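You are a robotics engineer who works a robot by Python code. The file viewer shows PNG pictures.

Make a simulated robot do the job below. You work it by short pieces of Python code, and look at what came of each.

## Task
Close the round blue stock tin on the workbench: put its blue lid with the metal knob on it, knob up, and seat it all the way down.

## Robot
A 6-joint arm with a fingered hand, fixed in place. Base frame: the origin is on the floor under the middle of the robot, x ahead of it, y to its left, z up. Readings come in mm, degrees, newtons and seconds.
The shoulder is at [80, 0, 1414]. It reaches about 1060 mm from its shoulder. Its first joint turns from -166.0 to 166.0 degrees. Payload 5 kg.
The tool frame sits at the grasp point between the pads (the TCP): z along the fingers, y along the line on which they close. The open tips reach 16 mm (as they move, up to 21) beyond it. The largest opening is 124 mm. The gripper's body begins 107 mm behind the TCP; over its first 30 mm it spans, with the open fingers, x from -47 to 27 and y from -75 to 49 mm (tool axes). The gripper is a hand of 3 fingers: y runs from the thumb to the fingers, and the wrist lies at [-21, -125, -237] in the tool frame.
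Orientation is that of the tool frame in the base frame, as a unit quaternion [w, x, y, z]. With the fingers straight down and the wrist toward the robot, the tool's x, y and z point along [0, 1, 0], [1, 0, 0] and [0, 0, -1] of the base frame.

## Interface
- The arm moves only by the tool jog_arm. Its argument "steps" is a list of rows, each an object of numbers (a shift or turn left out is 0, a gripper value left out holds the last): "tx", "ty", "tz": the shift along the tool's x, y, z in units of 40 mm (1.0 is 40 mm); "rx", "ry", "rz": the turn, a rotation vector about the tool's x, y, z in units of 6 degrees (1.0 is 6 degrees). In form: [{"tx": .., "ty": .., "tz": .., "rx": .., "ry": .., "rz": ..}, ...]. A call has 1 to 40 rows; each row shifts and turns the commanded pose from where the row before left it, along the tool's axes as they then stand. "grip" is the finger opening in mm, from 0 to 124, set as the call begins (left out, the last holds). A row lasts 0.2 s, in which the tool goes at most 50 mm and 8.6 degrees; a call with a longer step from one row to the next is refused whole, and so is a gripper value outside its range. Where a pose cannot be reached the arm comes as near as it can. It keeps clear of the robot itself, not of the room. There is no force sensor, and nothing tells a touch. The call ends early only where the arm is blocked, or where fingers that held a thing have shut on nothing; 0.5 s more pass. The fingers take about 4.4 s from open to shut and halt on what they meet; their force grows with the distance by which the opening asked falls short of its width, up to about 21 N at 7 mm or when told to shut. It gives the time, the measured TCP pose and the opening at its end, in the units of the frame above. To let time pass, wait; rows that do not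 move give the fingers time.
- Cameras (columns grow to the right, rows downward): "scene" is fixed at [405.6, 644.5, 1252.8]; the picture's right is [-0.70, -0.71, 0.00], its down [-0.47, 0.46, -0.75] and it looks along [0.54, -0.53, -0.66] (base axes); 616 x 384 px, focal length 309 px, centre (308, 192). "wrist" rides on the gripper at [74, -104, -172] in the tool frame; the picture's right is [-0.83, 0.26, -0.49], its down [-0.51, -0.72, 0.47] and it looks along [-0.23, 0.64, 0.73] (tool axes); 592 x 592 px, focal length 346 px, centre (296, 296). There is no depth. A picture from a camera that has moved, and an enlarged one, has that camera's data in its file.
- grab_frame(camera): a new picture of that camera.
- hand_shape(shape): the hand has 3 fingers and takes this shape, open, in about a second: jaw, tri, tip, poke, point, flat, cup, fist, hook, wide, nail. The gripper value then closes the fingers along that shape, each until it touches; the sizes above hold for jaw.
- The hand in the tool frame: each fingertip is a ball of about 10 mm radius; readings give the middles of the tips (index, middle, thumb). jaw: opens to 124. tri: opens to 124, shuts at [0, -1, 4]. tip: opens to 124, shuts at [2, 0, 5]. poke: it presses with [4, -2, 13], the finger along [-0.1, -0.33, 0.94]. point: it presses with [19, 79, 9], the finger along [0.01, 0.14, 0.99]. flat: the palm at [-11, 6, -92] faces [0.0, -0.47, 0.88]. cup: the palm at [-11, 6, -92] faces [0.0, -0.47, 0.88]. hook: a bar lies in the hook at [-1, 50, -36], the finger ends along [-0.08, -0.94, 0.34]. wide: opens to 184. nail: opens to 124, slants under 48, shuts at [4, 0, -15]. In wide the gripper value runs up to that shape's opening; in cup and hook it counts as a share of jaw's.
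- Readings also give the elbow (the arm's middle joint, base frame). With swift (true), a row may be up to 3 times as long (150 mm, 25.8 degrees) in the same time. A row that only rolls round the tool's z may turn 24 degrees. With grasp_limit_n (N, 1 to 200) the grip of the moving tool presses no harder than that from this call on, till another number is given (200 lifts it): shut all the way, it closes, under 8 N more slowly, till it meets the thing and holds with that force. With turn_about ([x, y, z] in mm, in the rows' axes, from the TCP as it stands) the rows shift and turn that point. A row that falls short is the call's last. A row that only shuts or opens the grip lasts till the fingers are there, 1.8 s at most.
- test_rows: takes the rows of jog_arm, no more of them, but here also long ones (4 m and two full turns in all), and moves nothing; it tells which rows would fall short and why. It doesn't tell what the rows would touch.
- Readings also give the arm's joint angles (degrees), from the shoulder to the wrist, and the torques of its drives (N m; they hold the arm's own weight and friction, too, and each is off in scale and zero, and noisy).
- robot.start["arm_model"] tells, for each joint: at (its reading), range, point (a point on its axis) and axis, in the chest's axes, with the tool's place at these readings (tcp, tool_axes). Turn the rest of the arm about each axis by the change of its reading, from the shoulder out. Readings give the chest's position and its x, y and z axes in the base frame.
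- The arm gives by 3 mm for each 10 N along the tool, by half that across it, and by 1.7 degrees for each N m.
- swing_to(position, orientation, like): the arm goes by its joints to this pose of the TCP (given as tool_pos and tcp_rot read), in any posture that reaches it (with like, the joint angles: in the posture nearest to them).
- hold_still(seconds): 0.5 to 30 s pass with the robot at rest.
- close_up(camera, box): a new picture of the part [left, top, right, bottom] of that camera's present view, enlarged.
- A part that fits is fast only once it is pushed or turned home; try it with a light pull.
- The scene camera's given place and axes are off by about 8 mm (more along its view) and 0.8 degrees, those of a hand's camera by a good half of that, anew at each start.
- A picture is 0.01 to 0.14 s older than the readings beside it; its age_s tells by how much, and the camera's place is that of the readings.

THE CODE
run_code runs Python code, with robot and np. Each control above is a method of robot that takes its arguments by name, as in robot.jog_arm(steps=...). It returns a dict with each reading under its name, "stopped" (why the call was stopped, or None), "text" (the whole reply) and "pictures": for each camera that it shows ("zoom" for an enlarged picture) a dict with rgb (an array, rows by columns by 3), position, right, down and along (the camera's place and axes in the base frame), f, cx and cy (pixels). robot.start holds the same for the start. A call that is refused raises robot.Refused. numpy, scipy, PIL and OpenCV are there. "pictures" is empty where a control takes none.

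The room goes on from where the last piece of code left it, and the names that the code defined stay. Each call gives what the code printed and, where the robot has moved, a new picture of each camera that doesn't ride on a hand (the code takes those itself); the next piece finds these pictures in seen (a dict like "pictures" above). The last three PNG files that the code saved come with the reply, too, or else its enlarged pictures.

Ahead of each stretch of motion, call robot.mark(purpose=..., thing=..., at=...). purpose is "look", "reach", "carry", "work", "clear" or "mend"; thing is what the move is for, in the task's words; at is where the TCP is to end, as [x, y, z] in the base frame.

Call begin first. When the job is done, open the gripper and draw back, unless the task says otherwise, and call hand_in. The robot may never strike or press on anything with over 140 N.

Request:
begin()

```text
The code runs in /workdir/runs/start0.
t: 0.0
tool_pos: [536.3, 44.9, 915.2]
tcp_rot: [0.0, 0.707, 0.707, 0.001]
gripper_width: 123.7
shape: jaw
fingertips: [[9.2, 71.0, 4.1], [-15.6, 72.5, 4.2], [0.4, -72.2, 2.6]]
joint angles: [-4.1, -5.9, 0.0, 127.1, -2.5, -84.3, 3.5]
joint torques: [-0.05, 11.35, -0.72, 12.94, 0.09, 1.74, 0.18]
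elbow: [74.2, 0.6, 998.6]
chest position: [0.7, 0.3, 1414.1]
chest axes: [[1.0, 0.0, 0.0], [0.0, 1.0, 0.0], [0.0, 0.0, 1.0]]
at 0 s; pictures: scene
```

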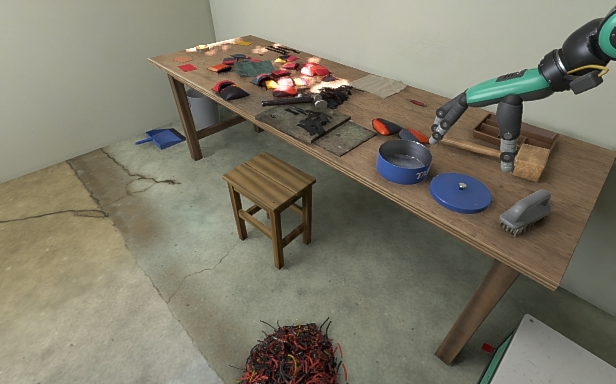

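```python
import json
from PIL import Image
print({k:v for k,v in robot.start.items() if k not in('pictures',)})
for k,v in robot.start['pictures'].items(): print(k,{a:b for a,b in v.items() if a!='rgb'})
z=robot.close_up(camera='scene',box=[360,110,520,230])
print({a:b for a,b in z['pictures']['zoom'].items() if a!='rgb'}, z['pictures']['zoom']['rgb'].shape)
Z0=z['pictures']['zoom']
Image.fromarray(Z0['rgb']).save('z0.png')
w=robot.grab_frame(camera='wrist')
W0=w['pictures']['wrist']
print({a:b for a,b in W0.items() if a!='rgb'})
Image.fromarray(W0['rgb']).save('w0.png')
```

```text
{'stopped': None, 'text': 't: 0.0\ntool_pos: [536.3, 44.9, 915.2]\ntcp_rot: [0.0, 0.707, 0.707, 0.001]\ngripper_width: 123.7\nshape: jaw\nfingertips: [[9.2, 71.0, 4.1], [-15.6, 72.5, 4.2], [0.4, -72.2, 2.6]]\njoint angles: [-4.1, -5.9, 0.0, 127.1, -2.5, -84.3, 3.5]\njoint torques: [-0.05, 11.35, -0.72, 12.94, 0.09, 1.74, 0.18]\nelbow: [74.2, 0.6, 998.6]\nchest position: [0.7, 0.3, 1414.1]\nchest axes: [[1.0, 0.0, 0.0], [0.0, 1.0, 0.0], [0.0, 0.0, 1.0]]', 't': 0.0, 'tool_pos': [536.3, 44.9, 915.2], 'tcp_rot': [0.0, 0.707, 0.707, 0.001], 'gripper_width': 123.7, 'shape': 'jaw', 'fingertips': [[9.2, 71.0, 4.1], [-15.6, 72.5, 4.2], [0.4, -72.2, 2.6]], 'joint angles': [-4.1, -5.9, 0.0, 127.1, -2.5, -84.3, 3.5], 'joint torques': [-0.05, 11.35, -0.72, 12.94, 0.09, 1.74, 0.18], 'elbow': [74.2, 0.6, 998.6], 'chest position': [0.7, 0.3, 1414.1], 'chest axes': [[1.0, 0.0, 0.0], [0.0, 1.0, 0.0], [0.0, 0.0, 1.0]], 'arm_model': {'at': [-4.09, -5.93, 0.0, 127.14, -2.47, -84.29, 3.52], 'range': [[-164.0, 164.0], [-66.0, 124.0], [0.0, 0.0], [2.0, 147.0], [-164.0, 164.0], [-115.0, 55.0], [-172.0, 172.0]], 'point': [[80.0, 0.0, 106.9], [80.0, 0.0, 0.2], [67.2, -0.9, -123.6], [76.6, -0.2, -416.7], [197.5, 8.4,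 -389.5], [411.0, 23.7, -259.8], [453.1, 23.7, -315.7]], 'axis': [[0.0, 0.0, -1.0], [0.0714, -0.9974, 0.0], [0.0, 0.0, 0.0], [0.0714, -0.9974, 0.0], [0.853, 0.061, 0.5183], [0.049, -0.9981, 0.0368], [0.6018, 0.0001, -0.7986]], 'slides': [False, False, False, False, False, False, False], 'tcp': [535.8, 45.1, -497.3], 'tool_axes': [[0.0, 1.0, 0.0001], [1.0, 0.0, 0.0], [0.0, 0.0001, -1.0]]}}
scene {'position': array([ 405.6,  644.5, 1252.8]), 'right': array([-0.7017, -0.7125,  0.    ]), 'down': array([-0.4679,  0.4608, -0.7542]), 'along': array([ 0.5373, -0.5292, -0.6567]), 'f': 308.7, 'cx': 308.0, 'cy': 192.0, 'age_s': 0.11}
wrist {'position': array([ 432.5,  118.9, 1087.2]), 'right': array([ 0.2615, -0.8301,  0.4926]), 'down': array([-0.7215, -0.5071, -0.4715]), 'along': array([ 0.6412, -0.2321, -0.7315]), 'f': 345.9, 'cx': 296.0, 'cy': 296.0, 'age_s': 0.12}
{'position': array([ 405.6,  644.5, 1252.8]), 'right': array([-0.7017, -0.7125,  0.    ]), 'down': array([-0.4679,  0.4608, -0.7542]), 'along': array([ 0.5373, -0.5292, -0.6567]), 'f': 987.7, 'cx': -114.4, 'cy': 262.4, 'age_s': 0.11} (384, 616, 3)
{'position': array([ 432.5,  118.9, 1087.2]), 'right': array([ 0.2615, -0.8301,  0.4926]), 'down': array([-0.7215, -0.5071, -0.4715]), 'along': array([ 0.6412, -0.2321, -0.7315]), 'f': 345.9, 'cx': 296.0, 'cy': 296.0, 'age_s': 0.12}
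at 0 s; pictures: z0.png, w0.png
```

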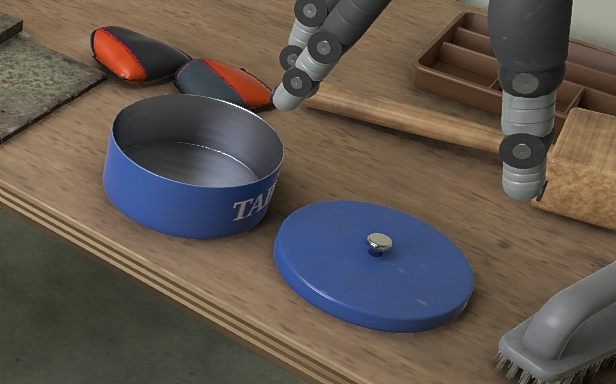

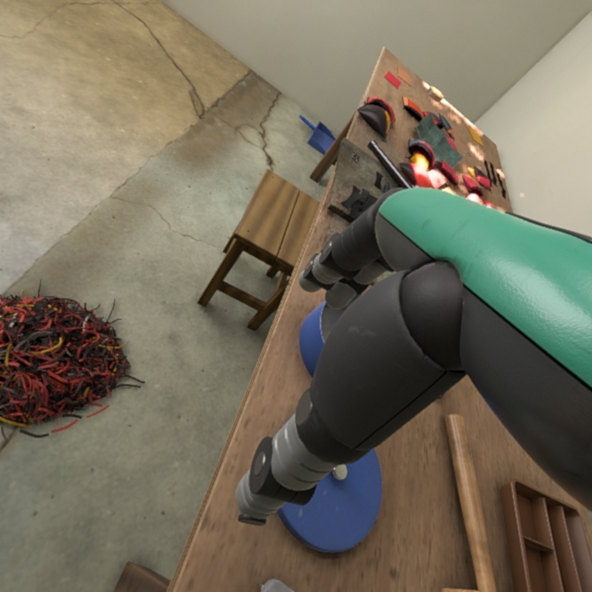

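```python
def zoom(cam,box,name):
    z=robot.close_up(camera=cam,box=box)['pictures']['zoom']
    Image.fromarray(z['rgb']).save(name)
    print(name,z['rgb'].shape,z['f'],z['cx'],z['cy'])
    return z
ZL=zoom('scene',[420,165,500,220],'zl.png')
ZT=zoom('scene',[364,132,444,190],'zt.png')
WL=zoom('wrist',[270,440,390,560],'wl.png')
```

```text
zl.png (384, 616, 3) 2155.0 -753.2 188.5
zt.png (384, 616, 3) 2043.5 -327.6 397.2
wl.png (592, 592, 3) 1706.5 128.3 -710.4
at 0 s; pictures: zl.png, zt.png, wl.png
```

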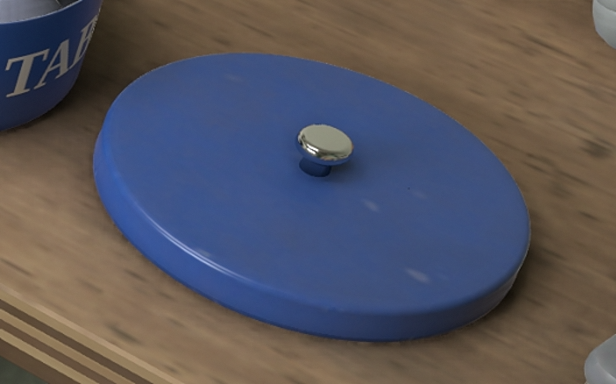

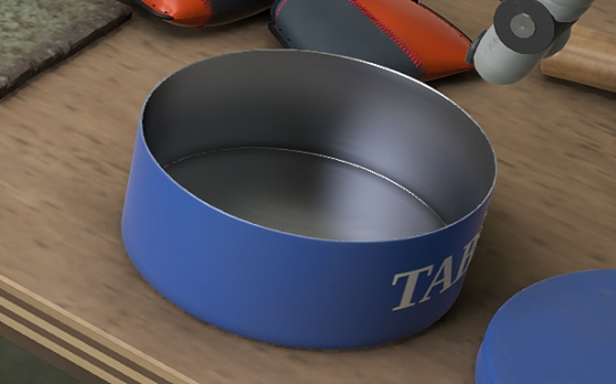

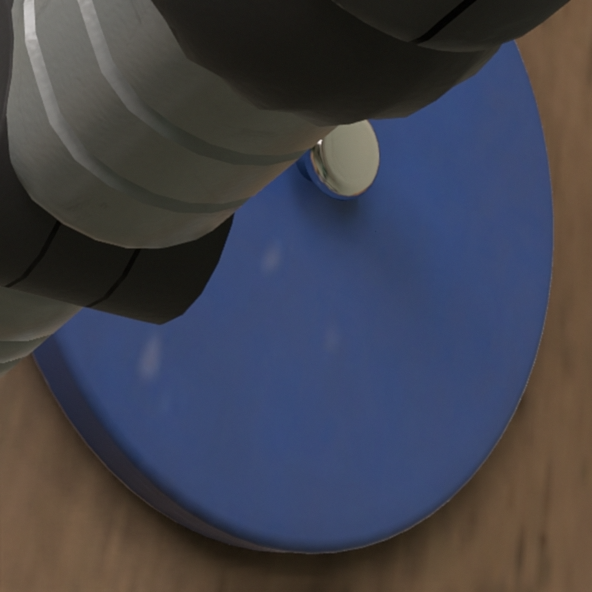

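```python
def ray(p,u,v):
    d=p['along']+p['right']*(u-p['cx'])/p['f']+p['down']*(v-p['cy'])/p['f']
    return np.array(p['position'],float),d/np.linalg.norm(d)
def tri(*obs):
    A=np.zeros((3,3));b=np.zeros(3);rs=[]
    for p,u,v in obs:
        o,d=ray(p,u,v);M=np.eye(3)-np.outer(d,d);A+=M;b+=M@o;rs.append((o,M))
    x=np.linalg.solve(A,b)
    return x,[float(np.linalg.norm(M@(x-o))) for o,M in rs]
def onz(p,u,v,z):
    o,d=ray(p,u,v);return o+d*(z-o[2])/d[2]
def proj(p,X):
    X=np.asarray(X,float)-p['position'];z=X@p['along']
    return np.stack([p['cx']+p['f']*(X@p['right'])/z,p['cy']+p['f']*(X@p['down'])/z],-1)
np.set_printoptions(precision=2,suppress=True)
print('knob',tri((ZL,325,139),(WL,351,157)))
print('spot1',tri((ZL,371,205),(WL,272,257)))
print('spot2',tri((ZL,419,276),(WL,150,360)))
print('spot3',tri((ZL,419,193),(WL,333,338)))
S0=robot.start['pictures']['scene']
from scipy.spatial.transform import Rotation as Rot
def Rq(q): return Rot.from_quat([q[1],q[2],q[3],q[0]]).as_matrix()
R0=Rq(robot.start['tcp_rot']);P0=np.array(robot.start['tool_pos'])
for t in robot.start['fingertips']:
    X=P0+R0@np.array(t);print(X,proj(Z0,X),proj(W0,X))
```

```text
knob (array([ 574.62, -147.12,  686.08]), [5.332303471267571, 5.332303471267701])
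spot1 (array([ 546.7 , -135.29,  675.79]), [4.7849466585400915, 4.784946658539931])
spot2 (array([ 514.86, -106.88,  676.88]), [5.1184163607005075, 5.1184163607007225])
spot3 (array([ 536.  , -157.4 ,  675.17]), [5.151085282854926, 5.1510852828547335])
[607.31  54.11 911.21] [312.93  95.82] [313.31 282.09]
[608.81  29.31 911.08] [328.74  81.33] [340.4  297.67]
[464.1  45.3 912.5] [551.9  181.54] [261.02 498.94]
at 0 s; pictures: none, as the robot has not moved
```

```python
ZF=zoom('scene',[420,110,480,150],'zf.png')
ZTh=zoom('scene',[478,140,538,180],'zth.png')
WTh=zoom('wrist',[220,420,340,540],'wth.png')
for t in robot.start['fingertips']:
    X=P0+R0@np.array(t);print(X,proj(ZF,X),proj(ZTh,X),proj(WTh,X))
```

```text
zf.png (384, 616, 3) 2963.1 -1055.2 787.2
zth.png (384, 616, 3) 2963.1 -1612.0 499.2
wth.png (592, 592, 3) 1706.5 374.9 -611.7
[607.31  54.11 911.21] [226.8  287.45] [-330.     -0.55] [ 460.32 -680.31]
[608.81  29.31 911.08] [274.23 244.  ] [-282.57  -44.  ] [ 593.96 -603.46]
[464.1  45.3 912.5] [943.71 544.62] [386.91 256.62] [202.31 389.53]
at 0 s; pictures: zf.png, zth.png, wth.png
```

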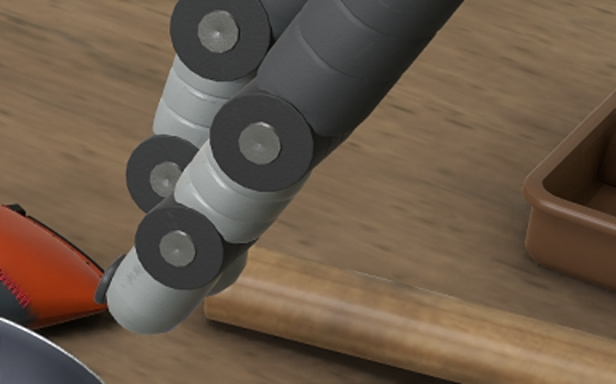

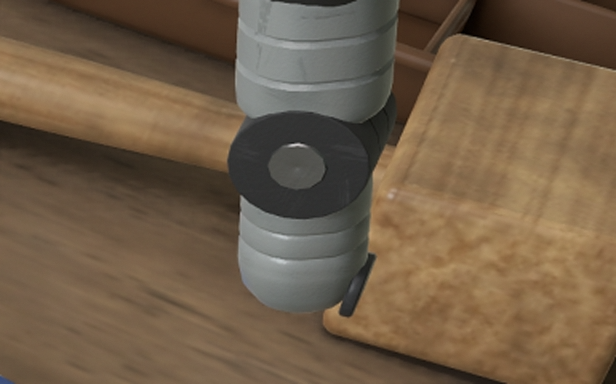

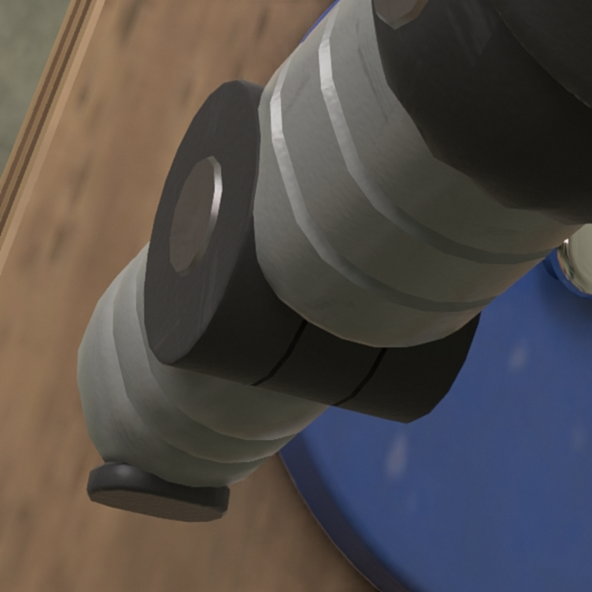

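```python
import time,cv2
def mosaic(cam,n=4):
    W,H=(616,384) if cam=='scene' else (592,592)
    out=np.zeros((H*n,W*n,3),np.uint8);p0=None
    for i in range(n):
        for j in range(n):
            z=robot.close_up(camera=cam,box=[j*W/n,i*H/n,(j+1)*W/n,(i+1)*H/n])['pictures']['zoom']
            if p0 is None:p0=dict(z)
            else:
                assert abs(z['cx']+j*W-p0['cx'])<0.3 and abs(z['cy']+i*H-p0['cy'])<0.3,(z['cx'],z['cy'],i,j,p0['cx'],p0['cy'])
            out[i*H:(i+1)*H,j*W:(j+1)*W]=z['rgb']
    p0['rgb']=out
    return p0
t=time.time()
MS0=mosaic('scene');print(time.time()-t,MS0['f'],MS0['cx'],MS0['cy'])
MW0=mosaic('wrist');print(time.time()-t,MW0['f'],MW0['cx'],MW0['cy'])
def ortho(p,z,x0,x1,y0,y1,s):
    xs=np.arange(x0,x1,s);ys=np.arange(y1,y0,-s)
    X,Y=np.meshgrid(xs,ys);P=np.stack([X,Y,np.full_like(X,z)],-1)
    uv=proj(p,P).astype(np.float32)-0.5
    bad=((P-p['position'])@p['along'])<10
    uv[bad]=-100
    return cv2.remap(p['rgb'],uv[...,0],uv[...,1],cv2.INTER_LINEAR)
a=ortho(MS0,660,300.,1300,-600.,100,1.);b=ortho(MW0,660,300.,1300,-600.,100,1.)
Image.fromarray(np.vstack([a,b])).save('o.png')
a=ortho(MS0,0,300.,3000,-600.,1600,3.);b=ortho(MW0,0,300.,3000,-600.,1600,3.)
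Image.fromarray(np.hstack([a,b])).save('o2.png')
```

```text
3.6964147090911865 1234.6 1232.0 768.0
8.57331919670105 1383.6 1184.0 1184.0
at 0 s; pictures: o.png, o2.png
```

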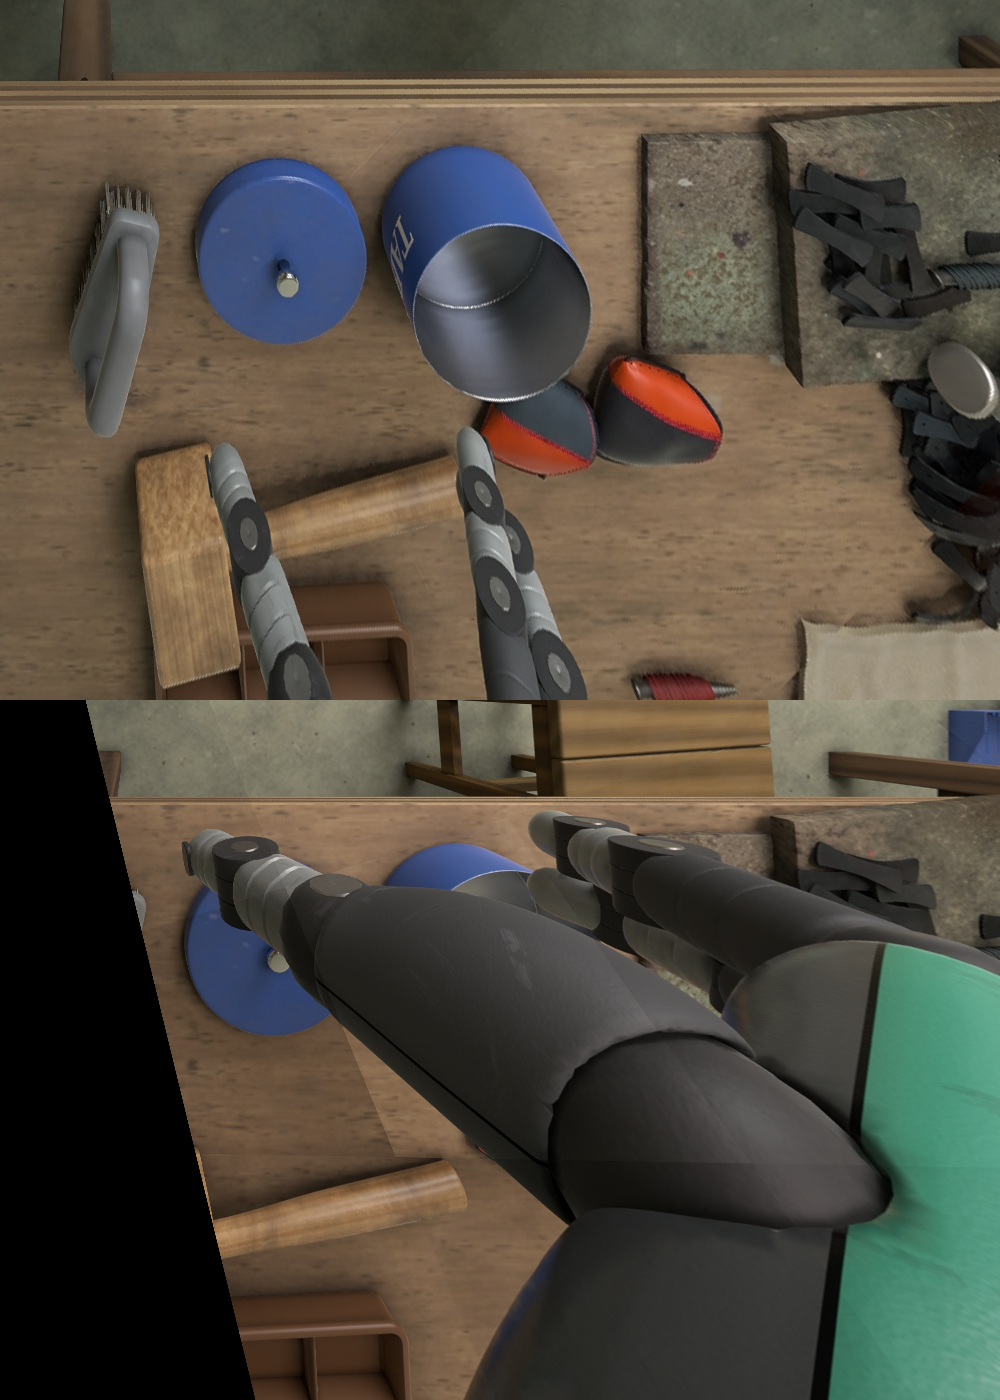

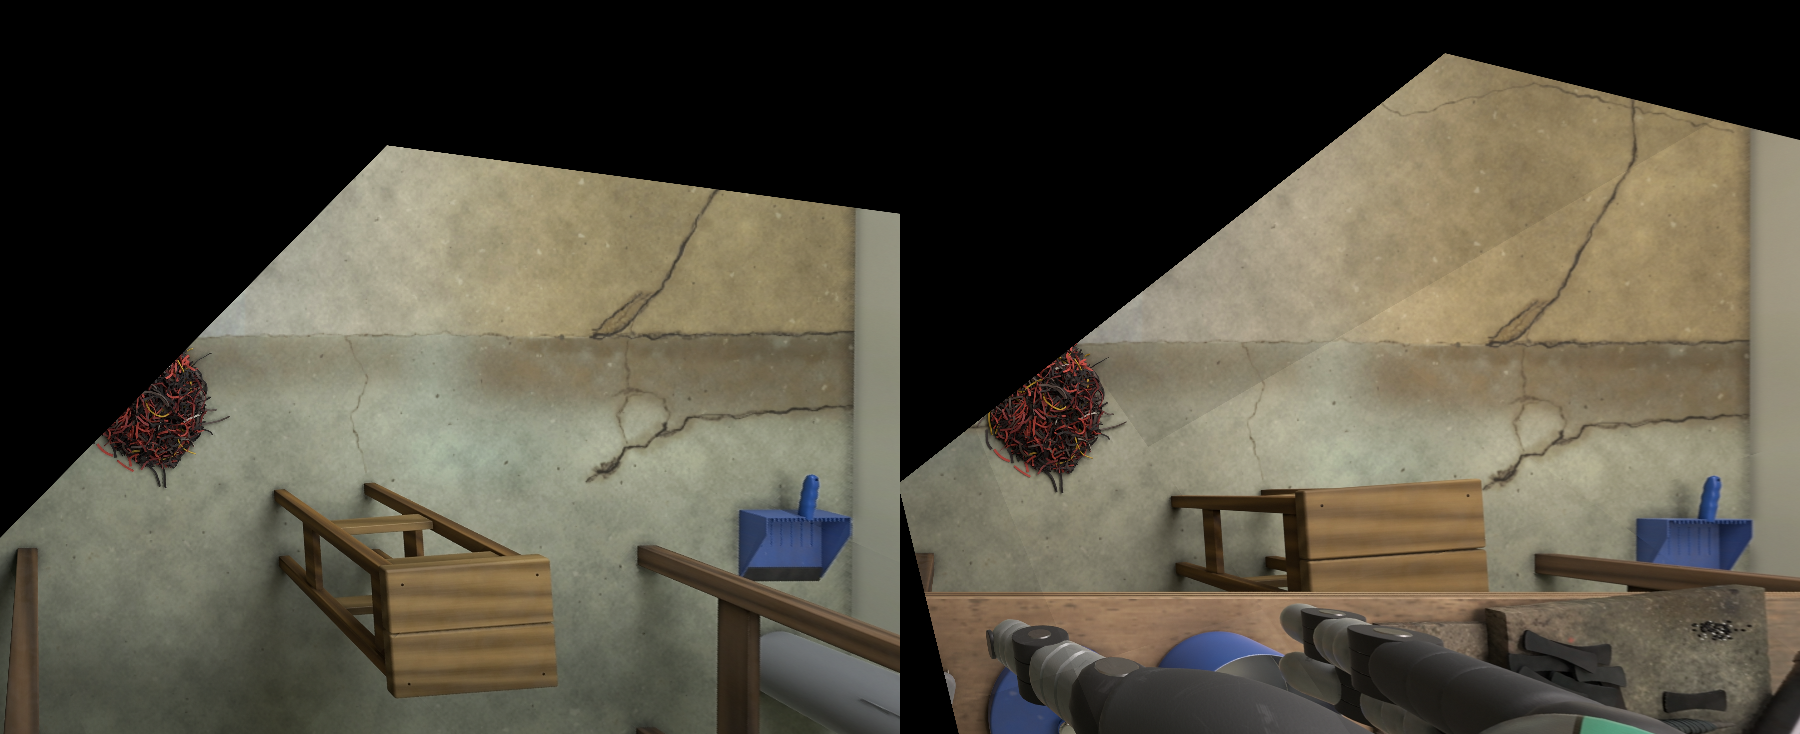

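```python
from scipy.optimize import least_squares
def hp(a,s1=0.8,s2=6):
    g=cv2.cvtColor(a,cv2.COLOR_RGB2GRAY).astype(np.float32)
    g=np.log(g+15)
    return cv2.GaussianBlur(g,(0,0),s1)-cv2.GaussianBlur(g,(0,0),s2)
def plane_match(pa,pb,z,x0,x1,y0,y1,s,h=20,r=14,step=25,thr=0.7,mask=None):
    a=ortho(pa,z,x0,x1,y0,y1,s);b=ortho(pb,z,x0,x1,y0,y1,s);A=hp(a);B=hp(b);out=[]
    va=a.sum(2)>0;vb=b.sum(2)>0
    if mask is not None: ma=mask(a);mb=mask(b)
    for i in range(h+r,A.shape[0]-h-r-1,step):
        for j in range(h+r,A.shape[1]-h-r-1,step):
            if not va[i-h-r:i+h+r,j-h-r:j+h+r].all() or not vb[i-h-r:i+h+r,j-h-r:j+h+r].all():continue
            if mask is not None and (ma[i-h-4:i+h+4,j-h-4:j+h+4].mean()<0.99 or mb[i-h-4:i+h+4,j-h-4:j+h+4].mean()<0.99):continue
            c=cv2.matchTemplate(B[i-h-r:i+h+r+1,j-h-r:j+h+r+1],A[i-h:i+h+1,j-h:j+h+1],cv2.TM_CCOEFF_NORMED)
            k,l=np.unravel_index(c.argmax(),c.shape)
            if c[k,l]<thr or k in(0,2*r) or l in(0,2*r):continue
            dk=0.5*(c[k-1,l]-c[k+1,l])/(c[k-1,l]-2*c[k,l]+c[k+1,l]);dl=0.5*(c[k,l-1]-c[k,l+1])/(c[k,l-1]-2*c[k,l]+c[k,l+1])
            Xa=[x0+j*s,y1-i*s,z];Xb=[x0+(j+l+dl-r)*s,y1-(i+k+dk-r)*s,z]
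            out.append(np.r_[proj(pa,Xa),proj(pb,Xb),Xa[:2],Xb[:2],c[k,l]])
    return np.array(out)
def woodmask(a):
    a=cv2.GaussianBlur(a,(0,0),1.5).astype(float);r,g,b=a[...,0],a[...,1],a[...,2]
    return (r>70)&(g/r.clip(1)>0.68)&(g/r.clip(1)<0.87)&(b/r.clip(1)>0.47)&(b/r.clip(1)<0.72)
MF=plane_match(MS0,MW0,0,300.,2800,0.,1300,3.)
MT=plane_match(MS0,MW0,660,400.,2300,-700.,0,1.,h=16,r=18,step=14,mask=woodmask,thr=0.6)
print(len(MF),len(MT));print(np.c_[MT[:,4:6],MT[:,6:8]-MT[:,4:6],MT[:,8]])
def corr(p,c):
    # c: translation (cam axes), rotation (deg, cam axes)
    B=np.stack([p['right'],p['down'],p['along']],1)
    U,_,Vt=np.linalg.svd(B);B=U@Vt
    B2=B@Rot.from_rotvec(np.radians(c[3:6])).as_matrix()
    q=dict(p);q['position']=p['position']+B@c[:3];q['right'],q['down'],q['along']=B2.T
    return q
def onzv(p,uv,z):
    uv=np.asarray(uv,float)
    d=p['along']+np.outer((uv[:,0]-p['cx'])/p['f'],p['right'])+np.outer((uv[:,1]-p['cy'])/p['f'],p['down'])
    return p['position']+d*((z-p['position'][2])/d[:,2])[:,None]
tips0=[P0+R0@np.array(t) for t in robot.start['fingertips']]
def res(x):
    cs,cw,zt=x[:6],x[6:12],x[12]
    s=corr(MS0,cs);w=corr(MW0,cw)
    r=[cs/np.array([6,6,10,.6,.6,.6]),cw/np.array([3.5,3.5,5,.35,.35,.35])]
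    r.append(((proj(w,onzv(s,MF[:,:2],0))-MF[:,2:4])/1.5).ravel())
    r.append(((proj(w,onzv(s,MT[:,:2],zt))-MT[:,2:4])/1.5).ravel())
    r.append((proj(corr(ZF,cs),tips0[0])-[152,288])/8)
    r.append((proj(corr(ZTh,cs),tips0[2])-[305,250])/8)
    r.append((proj(corr(WTh,cw),tips0[2])-[185,385])/20)
    return np.concatenate(r)
sol=least_squares(res,np.r_[np.zeros(12),660],loss='soft_l1');sol=least_squares(res,sol.x,loss='cauchy')
print(sol.x);r=res(sol.x);print(np.median(abs(r[12:12+2*len(MF)])),np.median(abs(r[12+2*len(MF):-6])),r[-6:])
print(np.sqrt(np.diag(np.linalg.inv(sol.jac.T@sol.jac))))
cs,cw,zt=sol.x[:6],sol.x[6:12],sol.x[12]
print('knob',tri((corr(ZL,cs),325,139),(corr(WL,cw),351,157)))
print('spot1',tri((corr(ZL,cs),371,205),(corr(WL,cw),272,257)))
print('spot2',tri((corr(ZL,cs),419,276),(corr(WL,cw),150,360)))
print('spot3',tri((corr(ZL,cs),419,193),(corr(WL,cw),333,338)))
```

```text
213 371
[[ 462.    -34.    -11.16    2.87    0.98]
 [ 602.    -34.     -7.92    2.11    0.78]
 [ 616.    -34.     -9.      2.22    0.97]
 ...
 [2142.   -580.      7.41   13.29    0.64]
 [ 742.   -594.     -8.37  -14.24    0.79]
 [2170.   -650.     -3.17   -6.26    0.6 ]]
[ 11.8    2.82   2.94   0.29   0.38  -0.     0.28   1.13  -0.21  -0.01
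   0.03   0.03 679.33]
0.07269950499865749 0.061736408169887604 [ 0.23  0.11  0.2   0.84  0.71 -0.42]
[3.38 1.79 4.06 0.03 0.23 0.2  1.97 1.96 2.56 0.15 0.15 0.23 1.47]
knob (array([ 560.81, -131.06,  709.7 ]), [0.8132297128172049, 0.8132297128173082])
spot1 (array([ 534.78, -121.43,  698.06]), [0.06504734748282474, 0.06504734748295682])
spot2 (array([504.96, -96.36, 696.53]), [0.03905660203131921, 0.03905660203122917])
spot3 (array([ 524.44, -142.12,  697.87]), [0.13885720947927196, 0.13885720947915592])
at 0 s; pictures: none, as the robot has not moved
```

```python
from scipy.ndimage import map_coordinates
def circ(cx,cy,z,r,a): return np.stack([cx+r*np.cos(a),cy+r*np.sin(a),np.full_like(a,z)],-1)
def fitc(P):
    A=np.c_[2*P[:,:2],np.ones(len(P))];s=np.linalg.lstsq(A,(P[:,:2]**2).sum(1),rcond=None)[0]
    r=np.sqrt(s[2]+s[0]**2+s[1]**2);return np.r_[s[:2],r,np.std(np.linalg.norm(P[:,:2]-s[:2],axis=1)-r)]
zT=corr(ZT,cs);zL=corr(ZL,cs);wL=corr(WL,cw)
rim=[(141,120),(160,83),(210,56),(280,49),(350,59),(420,82),(470,117),(497,168),(480,205),(430,233),(360,242),(290,234),(220,211),(165,173)]
bot=[(130,258),(160,294),(220,329),(280,346),(340,350),(400,340),(440,318)]
print('tin bottom',fitc(onzv(zT,bot,zt)))
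for z in (730,735,740,745,750):print(z,fitc(onzv(zT,rim,z)))
lb=[(97,192),(120,230),(170,276),(250,318),(330,338),(390,342),(450,332),(495,306)]
print('lid bottom',fitc(onzv(zL,lb,zt)))
lt=[(115,97),(160,66),(240,53),(320,62),(400,88),(470,130),(515,180)]
for z in (693,695,697):print(z,fitc(onzv(zL,lt,z)),fitc(onzv(wL,[(515,43),(540,120),(553,230),(540,345),(500,445),(440,510)],z)))
K=zoom('scene',[452,179,473,192],'k.png');KW=zoom('wrist',[325,458,355,488],'kw.png')
```

```text
tin bottom [ 738.47 -114.36   77.13    0.06]
730 [ 744.34 -126.62   78.71    0.48]
735 [ 741.   -119.27   77.95    0.47]
740 [ 737.65 -111.92   77.19    0.47]
745 [ 734.31 -104.57   76.43    0.47]
750 [730.97 -97.22  75.67   0.46]
lid bottom [ 560.54 -128.5    80.01    0.18]
693 [ 560.65 -129.92   80.29    0.29] [ 560.09 -128.94   79.75    0.19]
695 [ 560.06 -127.16   80.01    0.28] [ 559.44 -127.69   79.35    0.19]
697 [ 559.48 -124.41   79.72    0.28] [ 558.78 -126.43   78.94    0.19]
k.png (384, 616, 3) 4938.5 -2164.0 296.0
kw.png (592, 592, 3) 5534.5 -408.0 -2536.0
at 0 s; pictures: k.png, kw.png
```

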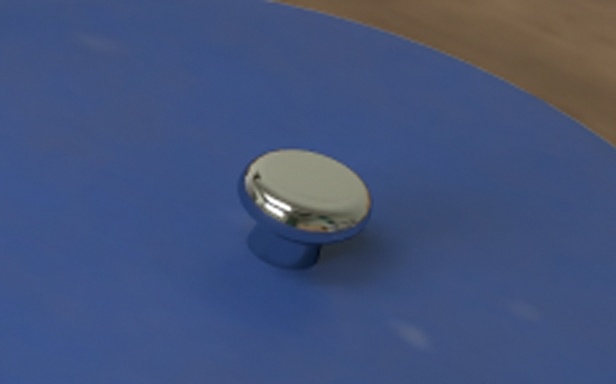

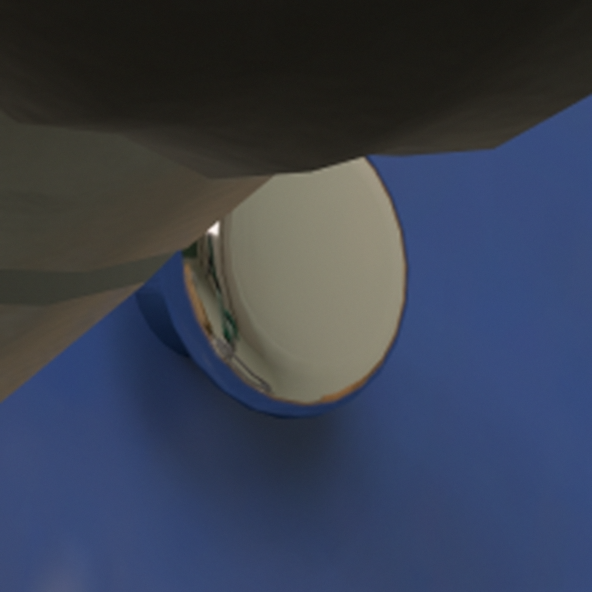

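```python
k=corr(K,cs);kw=corr(KW,cw)
L=np.array([560.3,-128.5])
for z in (695,697,699,704,707,710,712,714):print(z,proj(k,np.r_[L,z]),proj(kw,np.r_[L,z]))
d=(np.r_[L,708]-k['position'])@k['along'];print(d,d/k['f'])
print('stem',fitc(onzv(k,[(247,241),(255,256),(275,266),(298,269),(317,261)],697.5)))
print('head',fitc(onzv(k,[(239,190),(255,160),(295,149),(340,162),(371,200),(355,233),(315,243),(265,226)],709)))
print('head',fitc(onzv(kw,[(367,157),(400,220),(408,290),(380,365),(300,417),(230,395),(180,330)],709)))
def quat(R):
    q=Rot.from_matrix(R).as_quat();return [q[3],q[0],q[1],q[2]]
Rd=np.array([[0,1,0],[1,0,0],[0,0,-1.]]).T
def rows_to(Pa,Ra,Pb,Rb,n):
    out=[];rv=Rot.from_matrix(Ra.T@Rb).as_rotvec()/n;R=Ra.copy()
    for i in range(n):
        t=R.T@((np.array(Pb)-Pa)/n)/40;r=np.degrees(rv)/6
        out.append(dict(tx=t[0],ty=t[1],tz=t[2],rx=r[0],ry=r[1],rz=r[2]));R=R@Rot.from_rotvec(rv).as_matrix()
    return [{k:float(v) for k,v in o.items()} for o in out]
rows=rows_to(P0,Rd,[560,-128,780],Rd,1)+rows_to(np.array([560,-128,780.]),Rd,[560,-128,712],Rd,1)+rows_to(np.array([560,-128,712.]),Rd,[560,-128,800],Rd,1)+rows_to(np.array([560,-128,800.]),Rd,[738,-114,800],Rd,1)+rows_to(np.array([738,-114,800.]),Rd,[738,-114,740],Rd,1)+rows_to(np.array([738,-114,740.]),Rd,[800,-114,740],Rd,1)
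print(robot.test_rows(steps=rows)['text'])
```

```text
695 [278.84 259.09] [178.64 279.64]
697 [282.61 250.31] [193.49 277.05]
699 [286.39 241.49] [208.44 274.44]
704 [295.9  219.35] [246.28 267.82]
707 [301.64 205.98] [269.3 263.8]
710 [307.41 192.55] [292.56 259.74]
712 [311.27 183.56] [308.21 257.  ]
714 [315.14 174.54] [323.96 254.25]
849.9748995947667 0.17211195698992948
stem [ 560.52 -128.41    5.82    0.1 ]
head [ 560.48 -128.94   12.07    1.06]
head [ 560.9  -128.21   11.24    0.24]
every row is in reach
fingertips at the last pose, as now bent (base frame): [[870.0, -105.0, 737.0], [871.0, -130.0, 736.0], [727.0, -114.0, 739.0]]
at 0 s; pictures: scene
```

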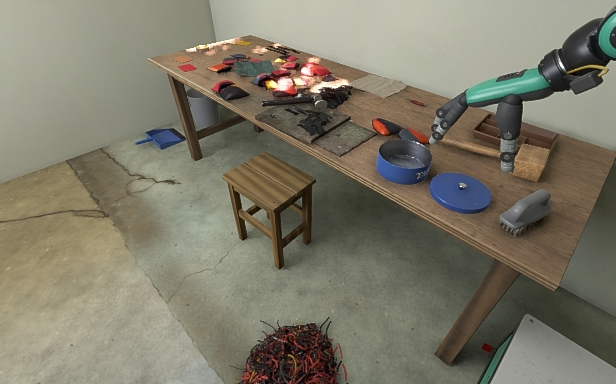

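```python
cur=dict(robot.start);CMD=P0.copy();LOG=[]
def show(r):
    print({k:r[k] for k in('t','stopped','tool_pos','tcp_rot','gripper_width','fingertips','joint angles','joint torques')})
def go(pts,**kw):
    """pts: commanded base-frame points, one per row; tool stays pointing down"""
    global cur,CMD
    rows=[];p=CMD.copy()
    for q in pts:
        t=Rd.T@(np.array(q,float)-p)/40;rows.append(dict(tx=float(t[0]),ty=float(t[1]),tz=float(t[2])));p=np.array(q,float)
    cur=robot.jog_arm(steps=rows,**kw);CMD=p;LOG.append((CMD.copy(),{k:v for k,v in cur.items() if k!='pictures'}));print('cmd',CMD);show(cur);return cur
def bez(ctrl,n):
    ctrl=np.array(ctrl,float);t=np.linspace(0,1,400)[:,None];P=[c[None]+0*t for c in ctrl]
    while len(P)>1:P=[a*(1-t)+b*t for a,b in zip(P[:-1],P[1:])]
    P=P[0];s=np.r_[0,np.cumsum(np.linalg.norm(np.diff(P,axis=0),axis=1))]
    u=np.arange(1,n+1)/n;u=(3*u*u-2*u**3)*s[-1]
    return np.stack([np.interp(u,s,P[:,i]) for i in range(3)],1)
pre=[559,-124.4,755]
robot.mark(purpose='reach',thing='blue lid with the metal knob',at=[559,-124.4,713])
go(bez([CMD,[559,-124.4,830],pre],13),grip=46)
MW1=mosaic('wrist');MS1=mosaic('scene');R1=dict(cur)
Image.fromarray(MW1['rgb']).resize((1184,1184),Image.LANCZOS).save('w1.png')
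Z1=zoom('scene',[420,140,516,220],'z1.png')
```

```text
cmd [ 559.  -124.4  755. ]
{'t': 3.0, 'stopped': None, 'tool_pos': [557.6, -124.2, 756.5], 'tcp_rot': [0.0, 0.707, 0.707, 0.001], 'gripper_width': 46.3, 'fingertips': [[7.2, 32.9, 5.1], [-14.7, 32.4, 5.2], [-0.9, -34.0, 4.4]], 'joint angles': [22.4, -3.7, 0.0, 99.4, 15.1, -61.7, -25.5], 'joint torques': [0.16, 12.73, -0.98, 14.18, 0.47, 1.55, 0.11]}
z1.png (384, 616, 3) 1481.5 -460.0 249.6
at 3 s; pictures: scene, w1.png, z1.png
```

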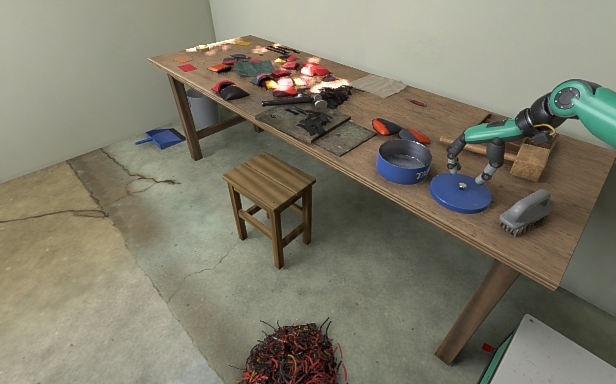

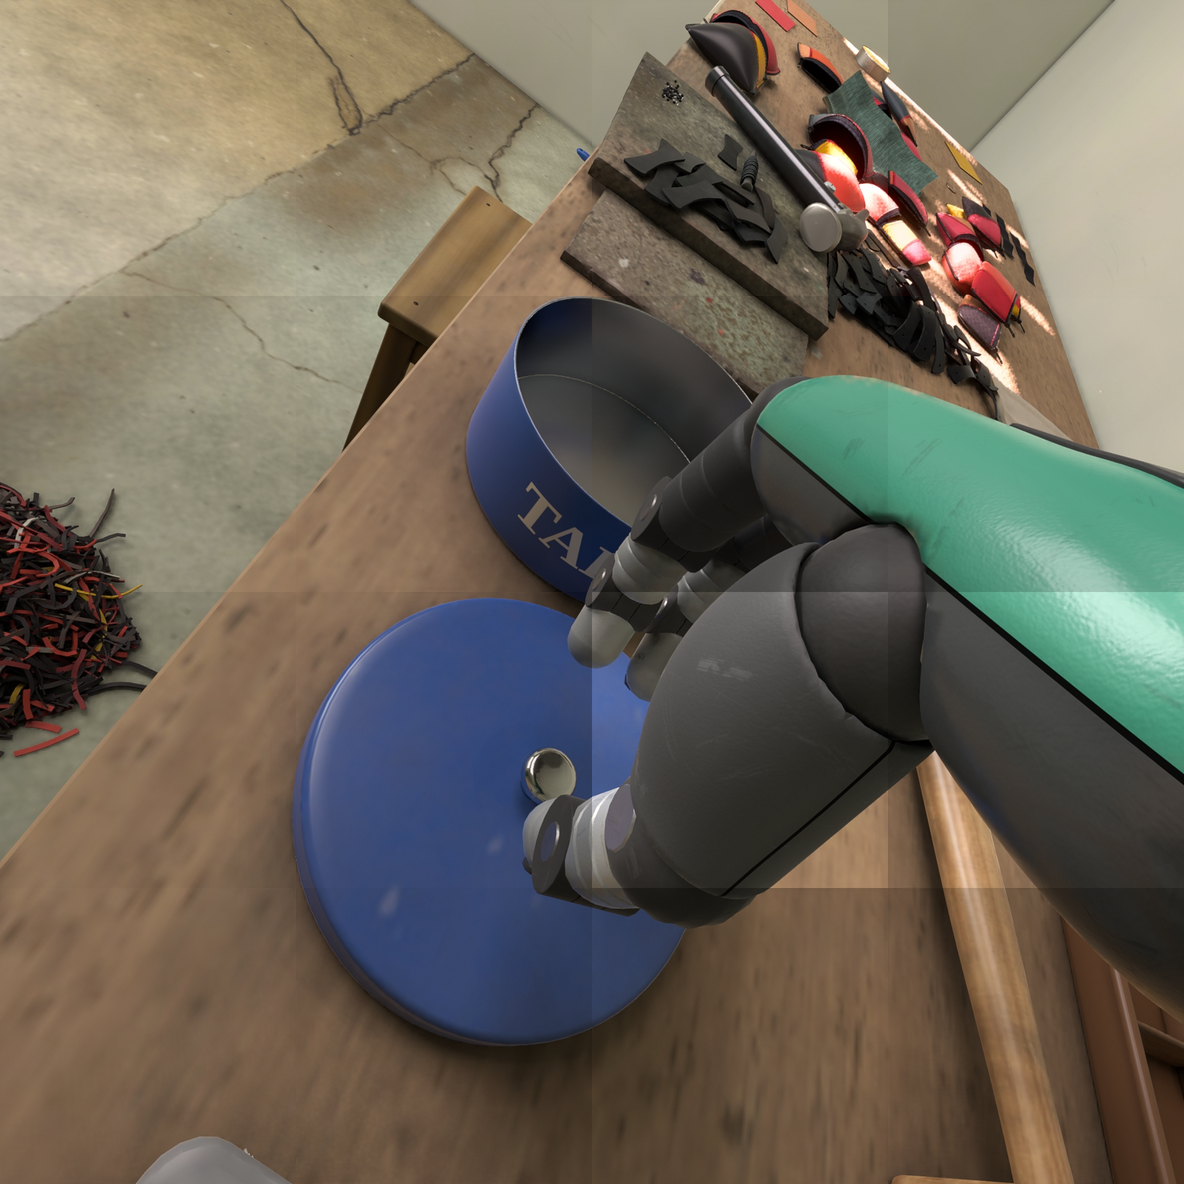

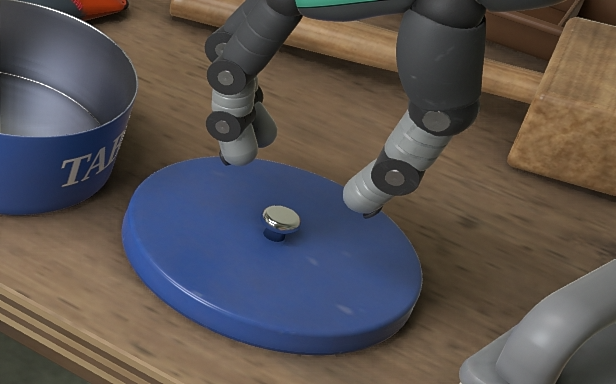

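```python
from PIL import ImageDraw
def tipsof(r): return [np.array(r['tool_pos'])+Rq(r['tcp_rot'])@np.array(t) for t in r['fingertips']]
def draw(p,name,tips=(),circles=(),sc=1):
    im=Image.fromarray(p['rgb']);im=im.resize((int(im.width*sc),int(im.height*sc)),Image.LANCZOS);d=ImageDraw.Draw(im)
    for X in tips:
        u,v=proj(p,X)*sc;rr=10*p['f']/((X-p['position'])@p['along'])*sc
        d.ellipse([u-rr,v-rr,u+rr,v+rr],outline='red');d.ellipse([u-1,v-1,u+1,v+1],fill='red')
    for c in circles:
        for u,v in proj(p,circ(*c,np.linspace(0,2*np.pi,90)))*sc:d.ellipse([u-.8,v-.8,u+.8,v+.8],fill='yellow')
    im.save(name)
Z1f=zoom('scene',[440,155,496,195],'a.png');W1f=zoom('wrist',[235,295,385,455],'b.png')
tips1=tipsof(R1)
draw(corr(Z1f,cs),'a.png',tips1,[(560.5,-128.4,709,11.2)],2);draw(corr(W1f,cw),'b.png',tips1,[(560.5,-128.4,709,11.2)],2)
for X in tips1:print(X,proj(corr(Z1f,cs),X),proj(corr(W1f,cw),X))
MF1=plane_match(corr(MS1,cs),corr(MW1,cw),0,300.,2800,0.,1300,3.)
MT1=plane_match(corr(MS0,cs),corr(MW1,cw),zt,400.,1200,-500.,0,.7,h=16,r=8,step=12,mask=woodmask,thr=0.8)
MT01=plane_match(corr(MW0,cw),corr(MW1,cw),zt,400.,1200,-500.,0,.7,h=16,r=8,step=12,mask=woodmask,thr=0.8)
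print(len(MF1),len(MT1),len(MT01))
for M in (MF1,MT1,MT01):print(np.median(M[:,6:8]-M[:,4:6],0))
```

```text
a.png (384, 616, 3) 2963.1 -1228.0 355.2
b.png (592, 592, 3) 1279.9 244.2 3.7
[ 590.51 -116.99  751.46] [180.97 148.68] [272.44  94.76]
[ 590.01 -138.89  751.33] [217.45 117.42] [369.26 155.13]
[ 523.61 -125.09  752.05] [433.16 240.35] [208.14 465.04]
142 282 225
[-1.39  0.21]
[-2.26  0.88]
[-2.21  0.89]
at 3 s; pictures: a.png, b.png
```

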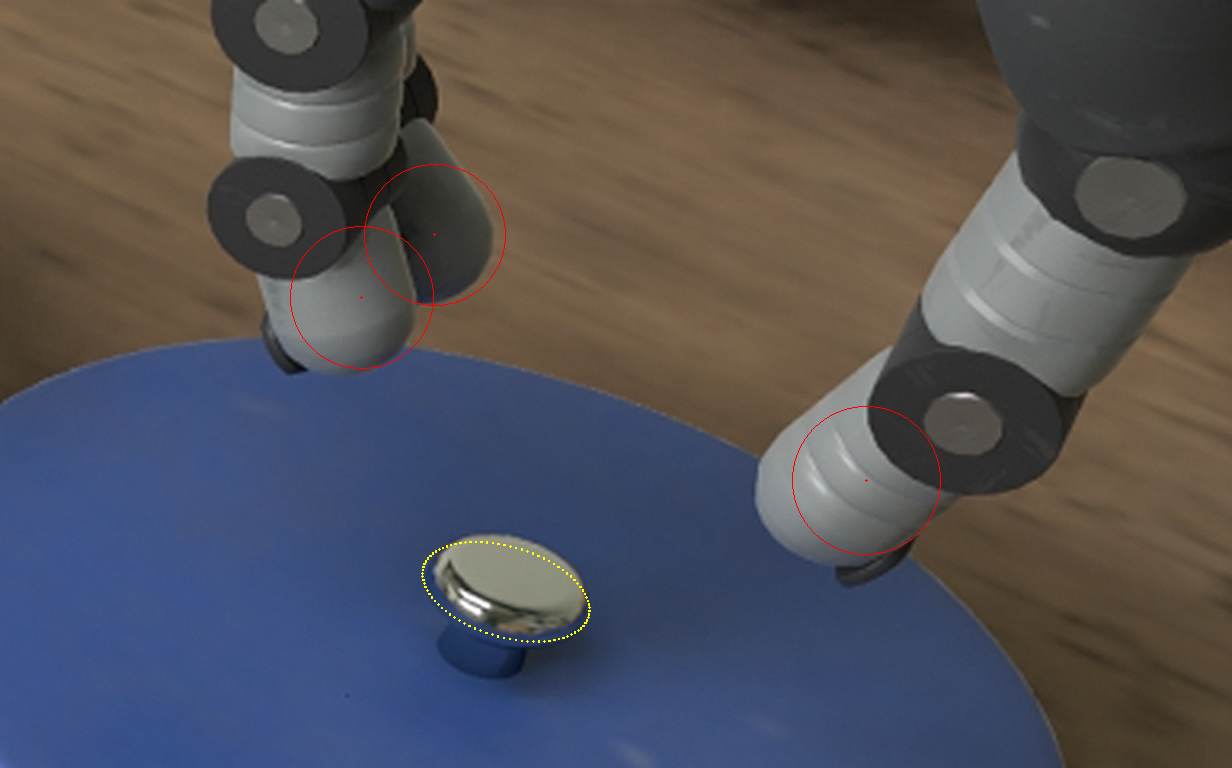

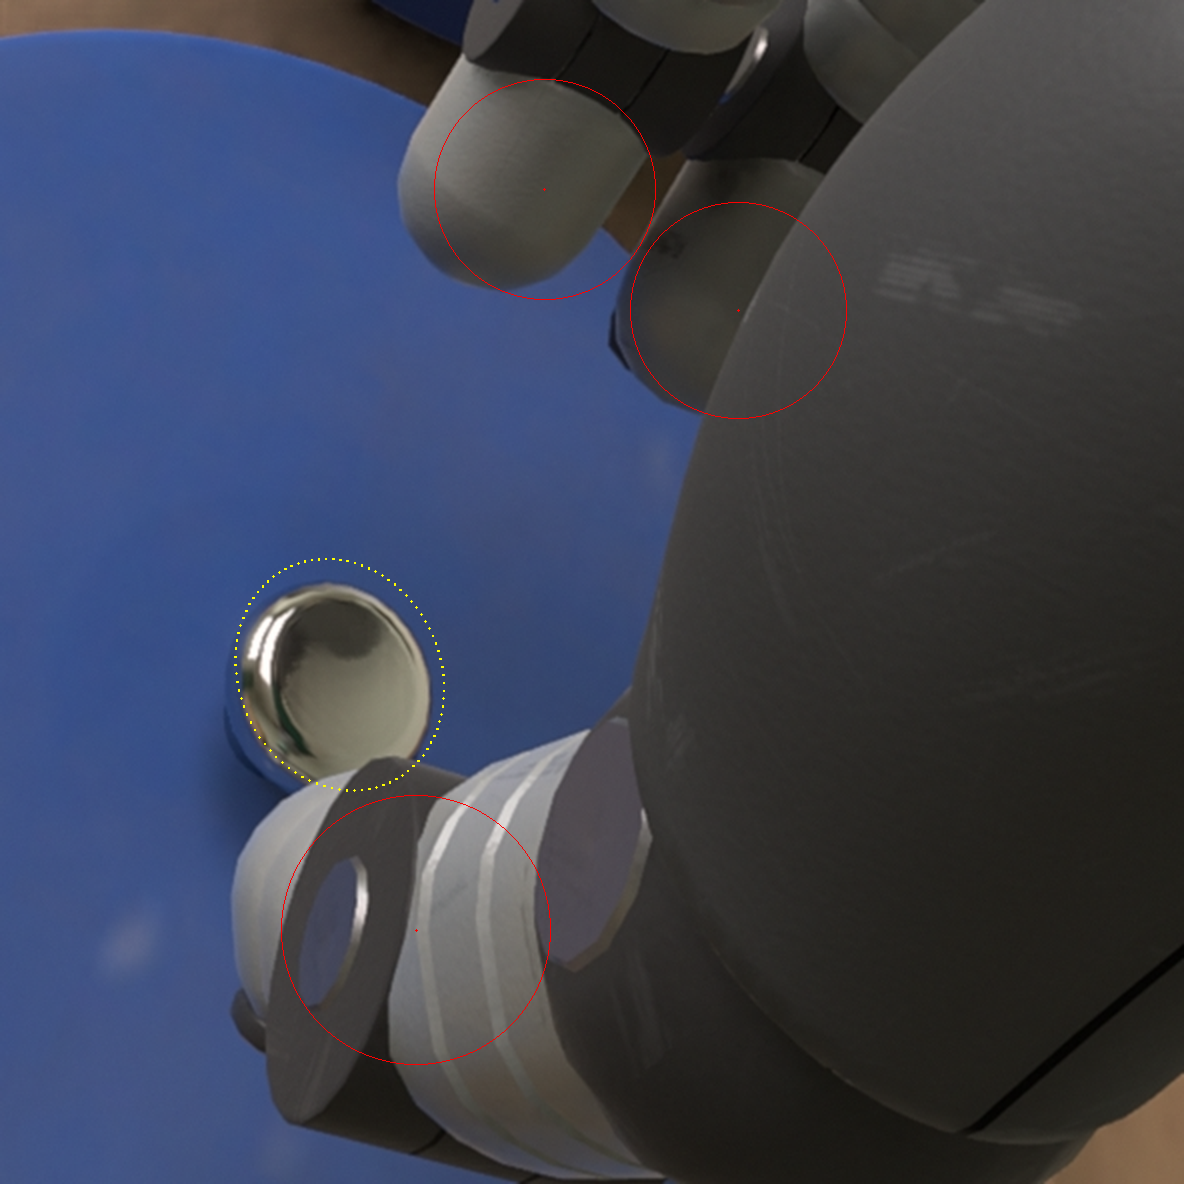

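```python
sp=np.array([.4,.4,.4,.08,.08,.08])
def res2(x):
    cs,cw,zt,e0,e1=x[:6],x[6:12],x[12],x[13:19],x[19:25]
    s=corr(MS0,cs);w=corr(MW0,cw+e0);w1=corr(MW1,cw+e1)
    r=[cs/np.array([8,8,12,.8,.8,.8]),cw/np.array([4,4,6,.45,.45,.45]),e0/sp,e1/sp]
    r.append((proj(corr(ZF,cs),tips0[0])-[152,288])/6)
    r.append((proj(corr(ZTh,cs),tips0[2])-[305,250])/6)
    r.append((proj(corr(WTh,cw),tips0[2])-[185,385])/20)
    for X,a,b,k in zip(tips1,[(343,303),(422,234),(838,482)],[(507,183),(720,308),(380,915)],(1,1.3,2)):
        r.append((proj(corr(Z1f,cs),X)-np.array(a)/2)/3/k);r.append((proj(corr(W1f,cw),X)-np.array(b)/2)/4/k)
    q=[]
    for pa,pb,M,z in((s,w,MF,0),(s,w,MT,zt),(s,w1,MF1,0),(s,w1,MT1,zt),(w,w1,MT01,zt)):
        q.append(((proj(pb,onzv(pa,M[:,:2],z))-M[:,2:4])/1.).ravel())
    q=np.concatenate(q);r.append(np.sign(q)*np.sqrt(np.log1p(q*q)))
    return np.concatenate(r)
sol=least_squares(res2,np.r_[cs,cw,zt,np.zeros(12)])
print(sol.x);r=res2(sol.x);print(r[:42],np.median(abs(r[42:])))
print(np.sqrt(np.diag(np.linalg.inv(sol.jac.T@sol.jac))))
cs,cw,zt,e0,e1=sol.x[:6],sol.x[6:12],sol.x[12],sol.x[13:19],sol.x[19:25]
zT=corr(ZT,cs);zL=corr(ZL,cs);wL=corr(WL,cw+e0);k=corr(K,cs);kw=corr(KW,cw+e0);w1=corr(MW1,cw+e1);w1f=corr(W1f,cw+e1)
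print('spot1',tri((zL,371,205),(wL,272,257),(w1f,65,470)))
print('spot2',tri((zL,419,276),(wL,150,360),(w1,774,1808)))
print('knob',tri((k,305.5,196),(w1f,166,344)))
print('tin bottom',fitc(onzv(zT,bot,zt)),fitc(onzv(w1,np.array([(468,470),(480,505),(505,545),(540,578),(575,599)])*2,zt)))
rimw=np.array([(514,360),(520,330),(545,304),(590,298),(640,309),(700,345),(740,387),(523,405),(555,460),(600,505)])*2
for z in (736,738,740,742):print(z,fitc(onzv(zT,rim,z)),fitc(onzv(w1,rimw,z)))
print('lid bottom',fitc(onzv(zL,lb,zt)))
```

```text
[  8.46   0.32   6.19   0.29   0.77   0.3    1.81   0.78   0.13  -0.26
   0.28   0.34 679.18  -0.46   0.33   0.26  -0.01  -0.02   0.03   0.24
  -0.23  -0.28  -0.02  -0.    -0.02]
[ 1.06  0.04  0.52  0.37  0.97  0.38  0.45  0.2   0.02 -0.57  0.63  0.76
 -1.15  0.82  0.65 -0.07 -0.29  0.43  0.61 -0.58 -0.7  -0.22 -0.05 -0.23
 -0.46  0.84 -0.01  1.57 -0.19 -0.56  0.36 -0.43  1.33 -0.1  -0.63  0.43
 -0.74 -0.6   1.03  0.    0.58  0.59] 0.13883471393778302
[1.63 0.74 1.65 0.01 0.11 0.09 0.51 0.61 1.03 0.09 0.09 0.12 0.56 0.28
 0.34 0.32 0.05 0.05 0.06 0.28 0.31 0.32 0.05 0.05 0.06]
spot1 (array([ 533.39, -123.57,  697.89]), [0.02972248734730568, 0.07954114749126655, 0.050494723464399385])
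spot2 (array([503.6 , -97.92, 696.65]), [0.12048267364689295, 0.2075648098615663, 0.27748837337061866])
knob (array([ 558.99, -130.48,  709.38]), [0.13402398163924958, 0.13402398163932078])
tin bottom [ 737.2  -118.15   77.14    0.07] [ 735.4  -116.44   75.37    0.15]
736 [ 738.95 -121.43   77.81    0.47] [ 741.63 -118.7    79.39    0.65]
738 [ 737.64 -118.47   77.51    0.46] [ 738.62 -118.     78.56    0.65]
740 [ 736.32 -115.52   77.21    0.46] [ 735.61 -117.31   77.74    0.64]
742 [ 735.01 -112.57   76.9     0.46] [ 732.6  -116.61   76.91    0.63]
lid bottom [ 559.13 -130.82   80.03    0.18]
at 3 s; pictures: none, as the robot has not moved
```

```python
def ony(p,u,v,y):
    o,d=ray(p,u,v);return o+d*(y-o[1])/d[1]
zf=corr(Z1f,cs)
print('thumb nail',ony(zf,842/2,580/2,-125.1),ony(zf,850/2,585/2,-121),'index nail',ony(zf,295/2,372/2,-117),ony(zf,290/2,374/2,-113))
robot.mark(purpose='reach',thing='blue lid with the metal knob',at=[557.7,-126.9,715])
tgt=CMD+[0,-2.6,-41.3]
go(bez([CMD,tgt+[0,0,20],tgt],6),grip=32)
R2=dict(cur)
Z2f=zoom('scene',[440,163,492,197],'a.png');W2f=zoom('wrist',[235,295,385,455],'b.png')
draw(corr(Z2f,cs),'a.png',tipsof(R2),[(559,-130.5,709.4,10.3)],2);draw(corr(W2f,cw),'b.png',tipsof(R2),[(559,-130.5,709.4,10.3)],2)
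```

```text
thumb nail [ 519.37 -125.1   737.39] [ 517.59 -121.    739.94] index nail [ 593.31 -117.    737.31] [ 592.83 -113.    739.38]
cmd [ 559.  -127.   713.7]
{'t': 4.7, 'stopped': None, 'tool_pos': [557.8, -126.7, 716.6], 'tcp_rot': [0.0, 0.707, 0.707, 0.001], 'gripper_width': 31.5, 'fingertips': [[8.9, 24.8, 4.2], [-14.8, 26.1, 3.8], [0.1, -25.1, 4.0]], 'joint angles': [22.8, -3.3, 0.0, 92.6, 16.4, -55.6, -27.9], 'joint torques': [0.2, 13.81, -0.81, 13.71, 0.51, 1.6, 0.11]}
a.png (384, 616, 3) 3486.0 -1476.5 327.5
b.png (592, 592, 3) 1279.9 244.2 3.7
at 5 s; pictures: scene, a.png, b.png
```

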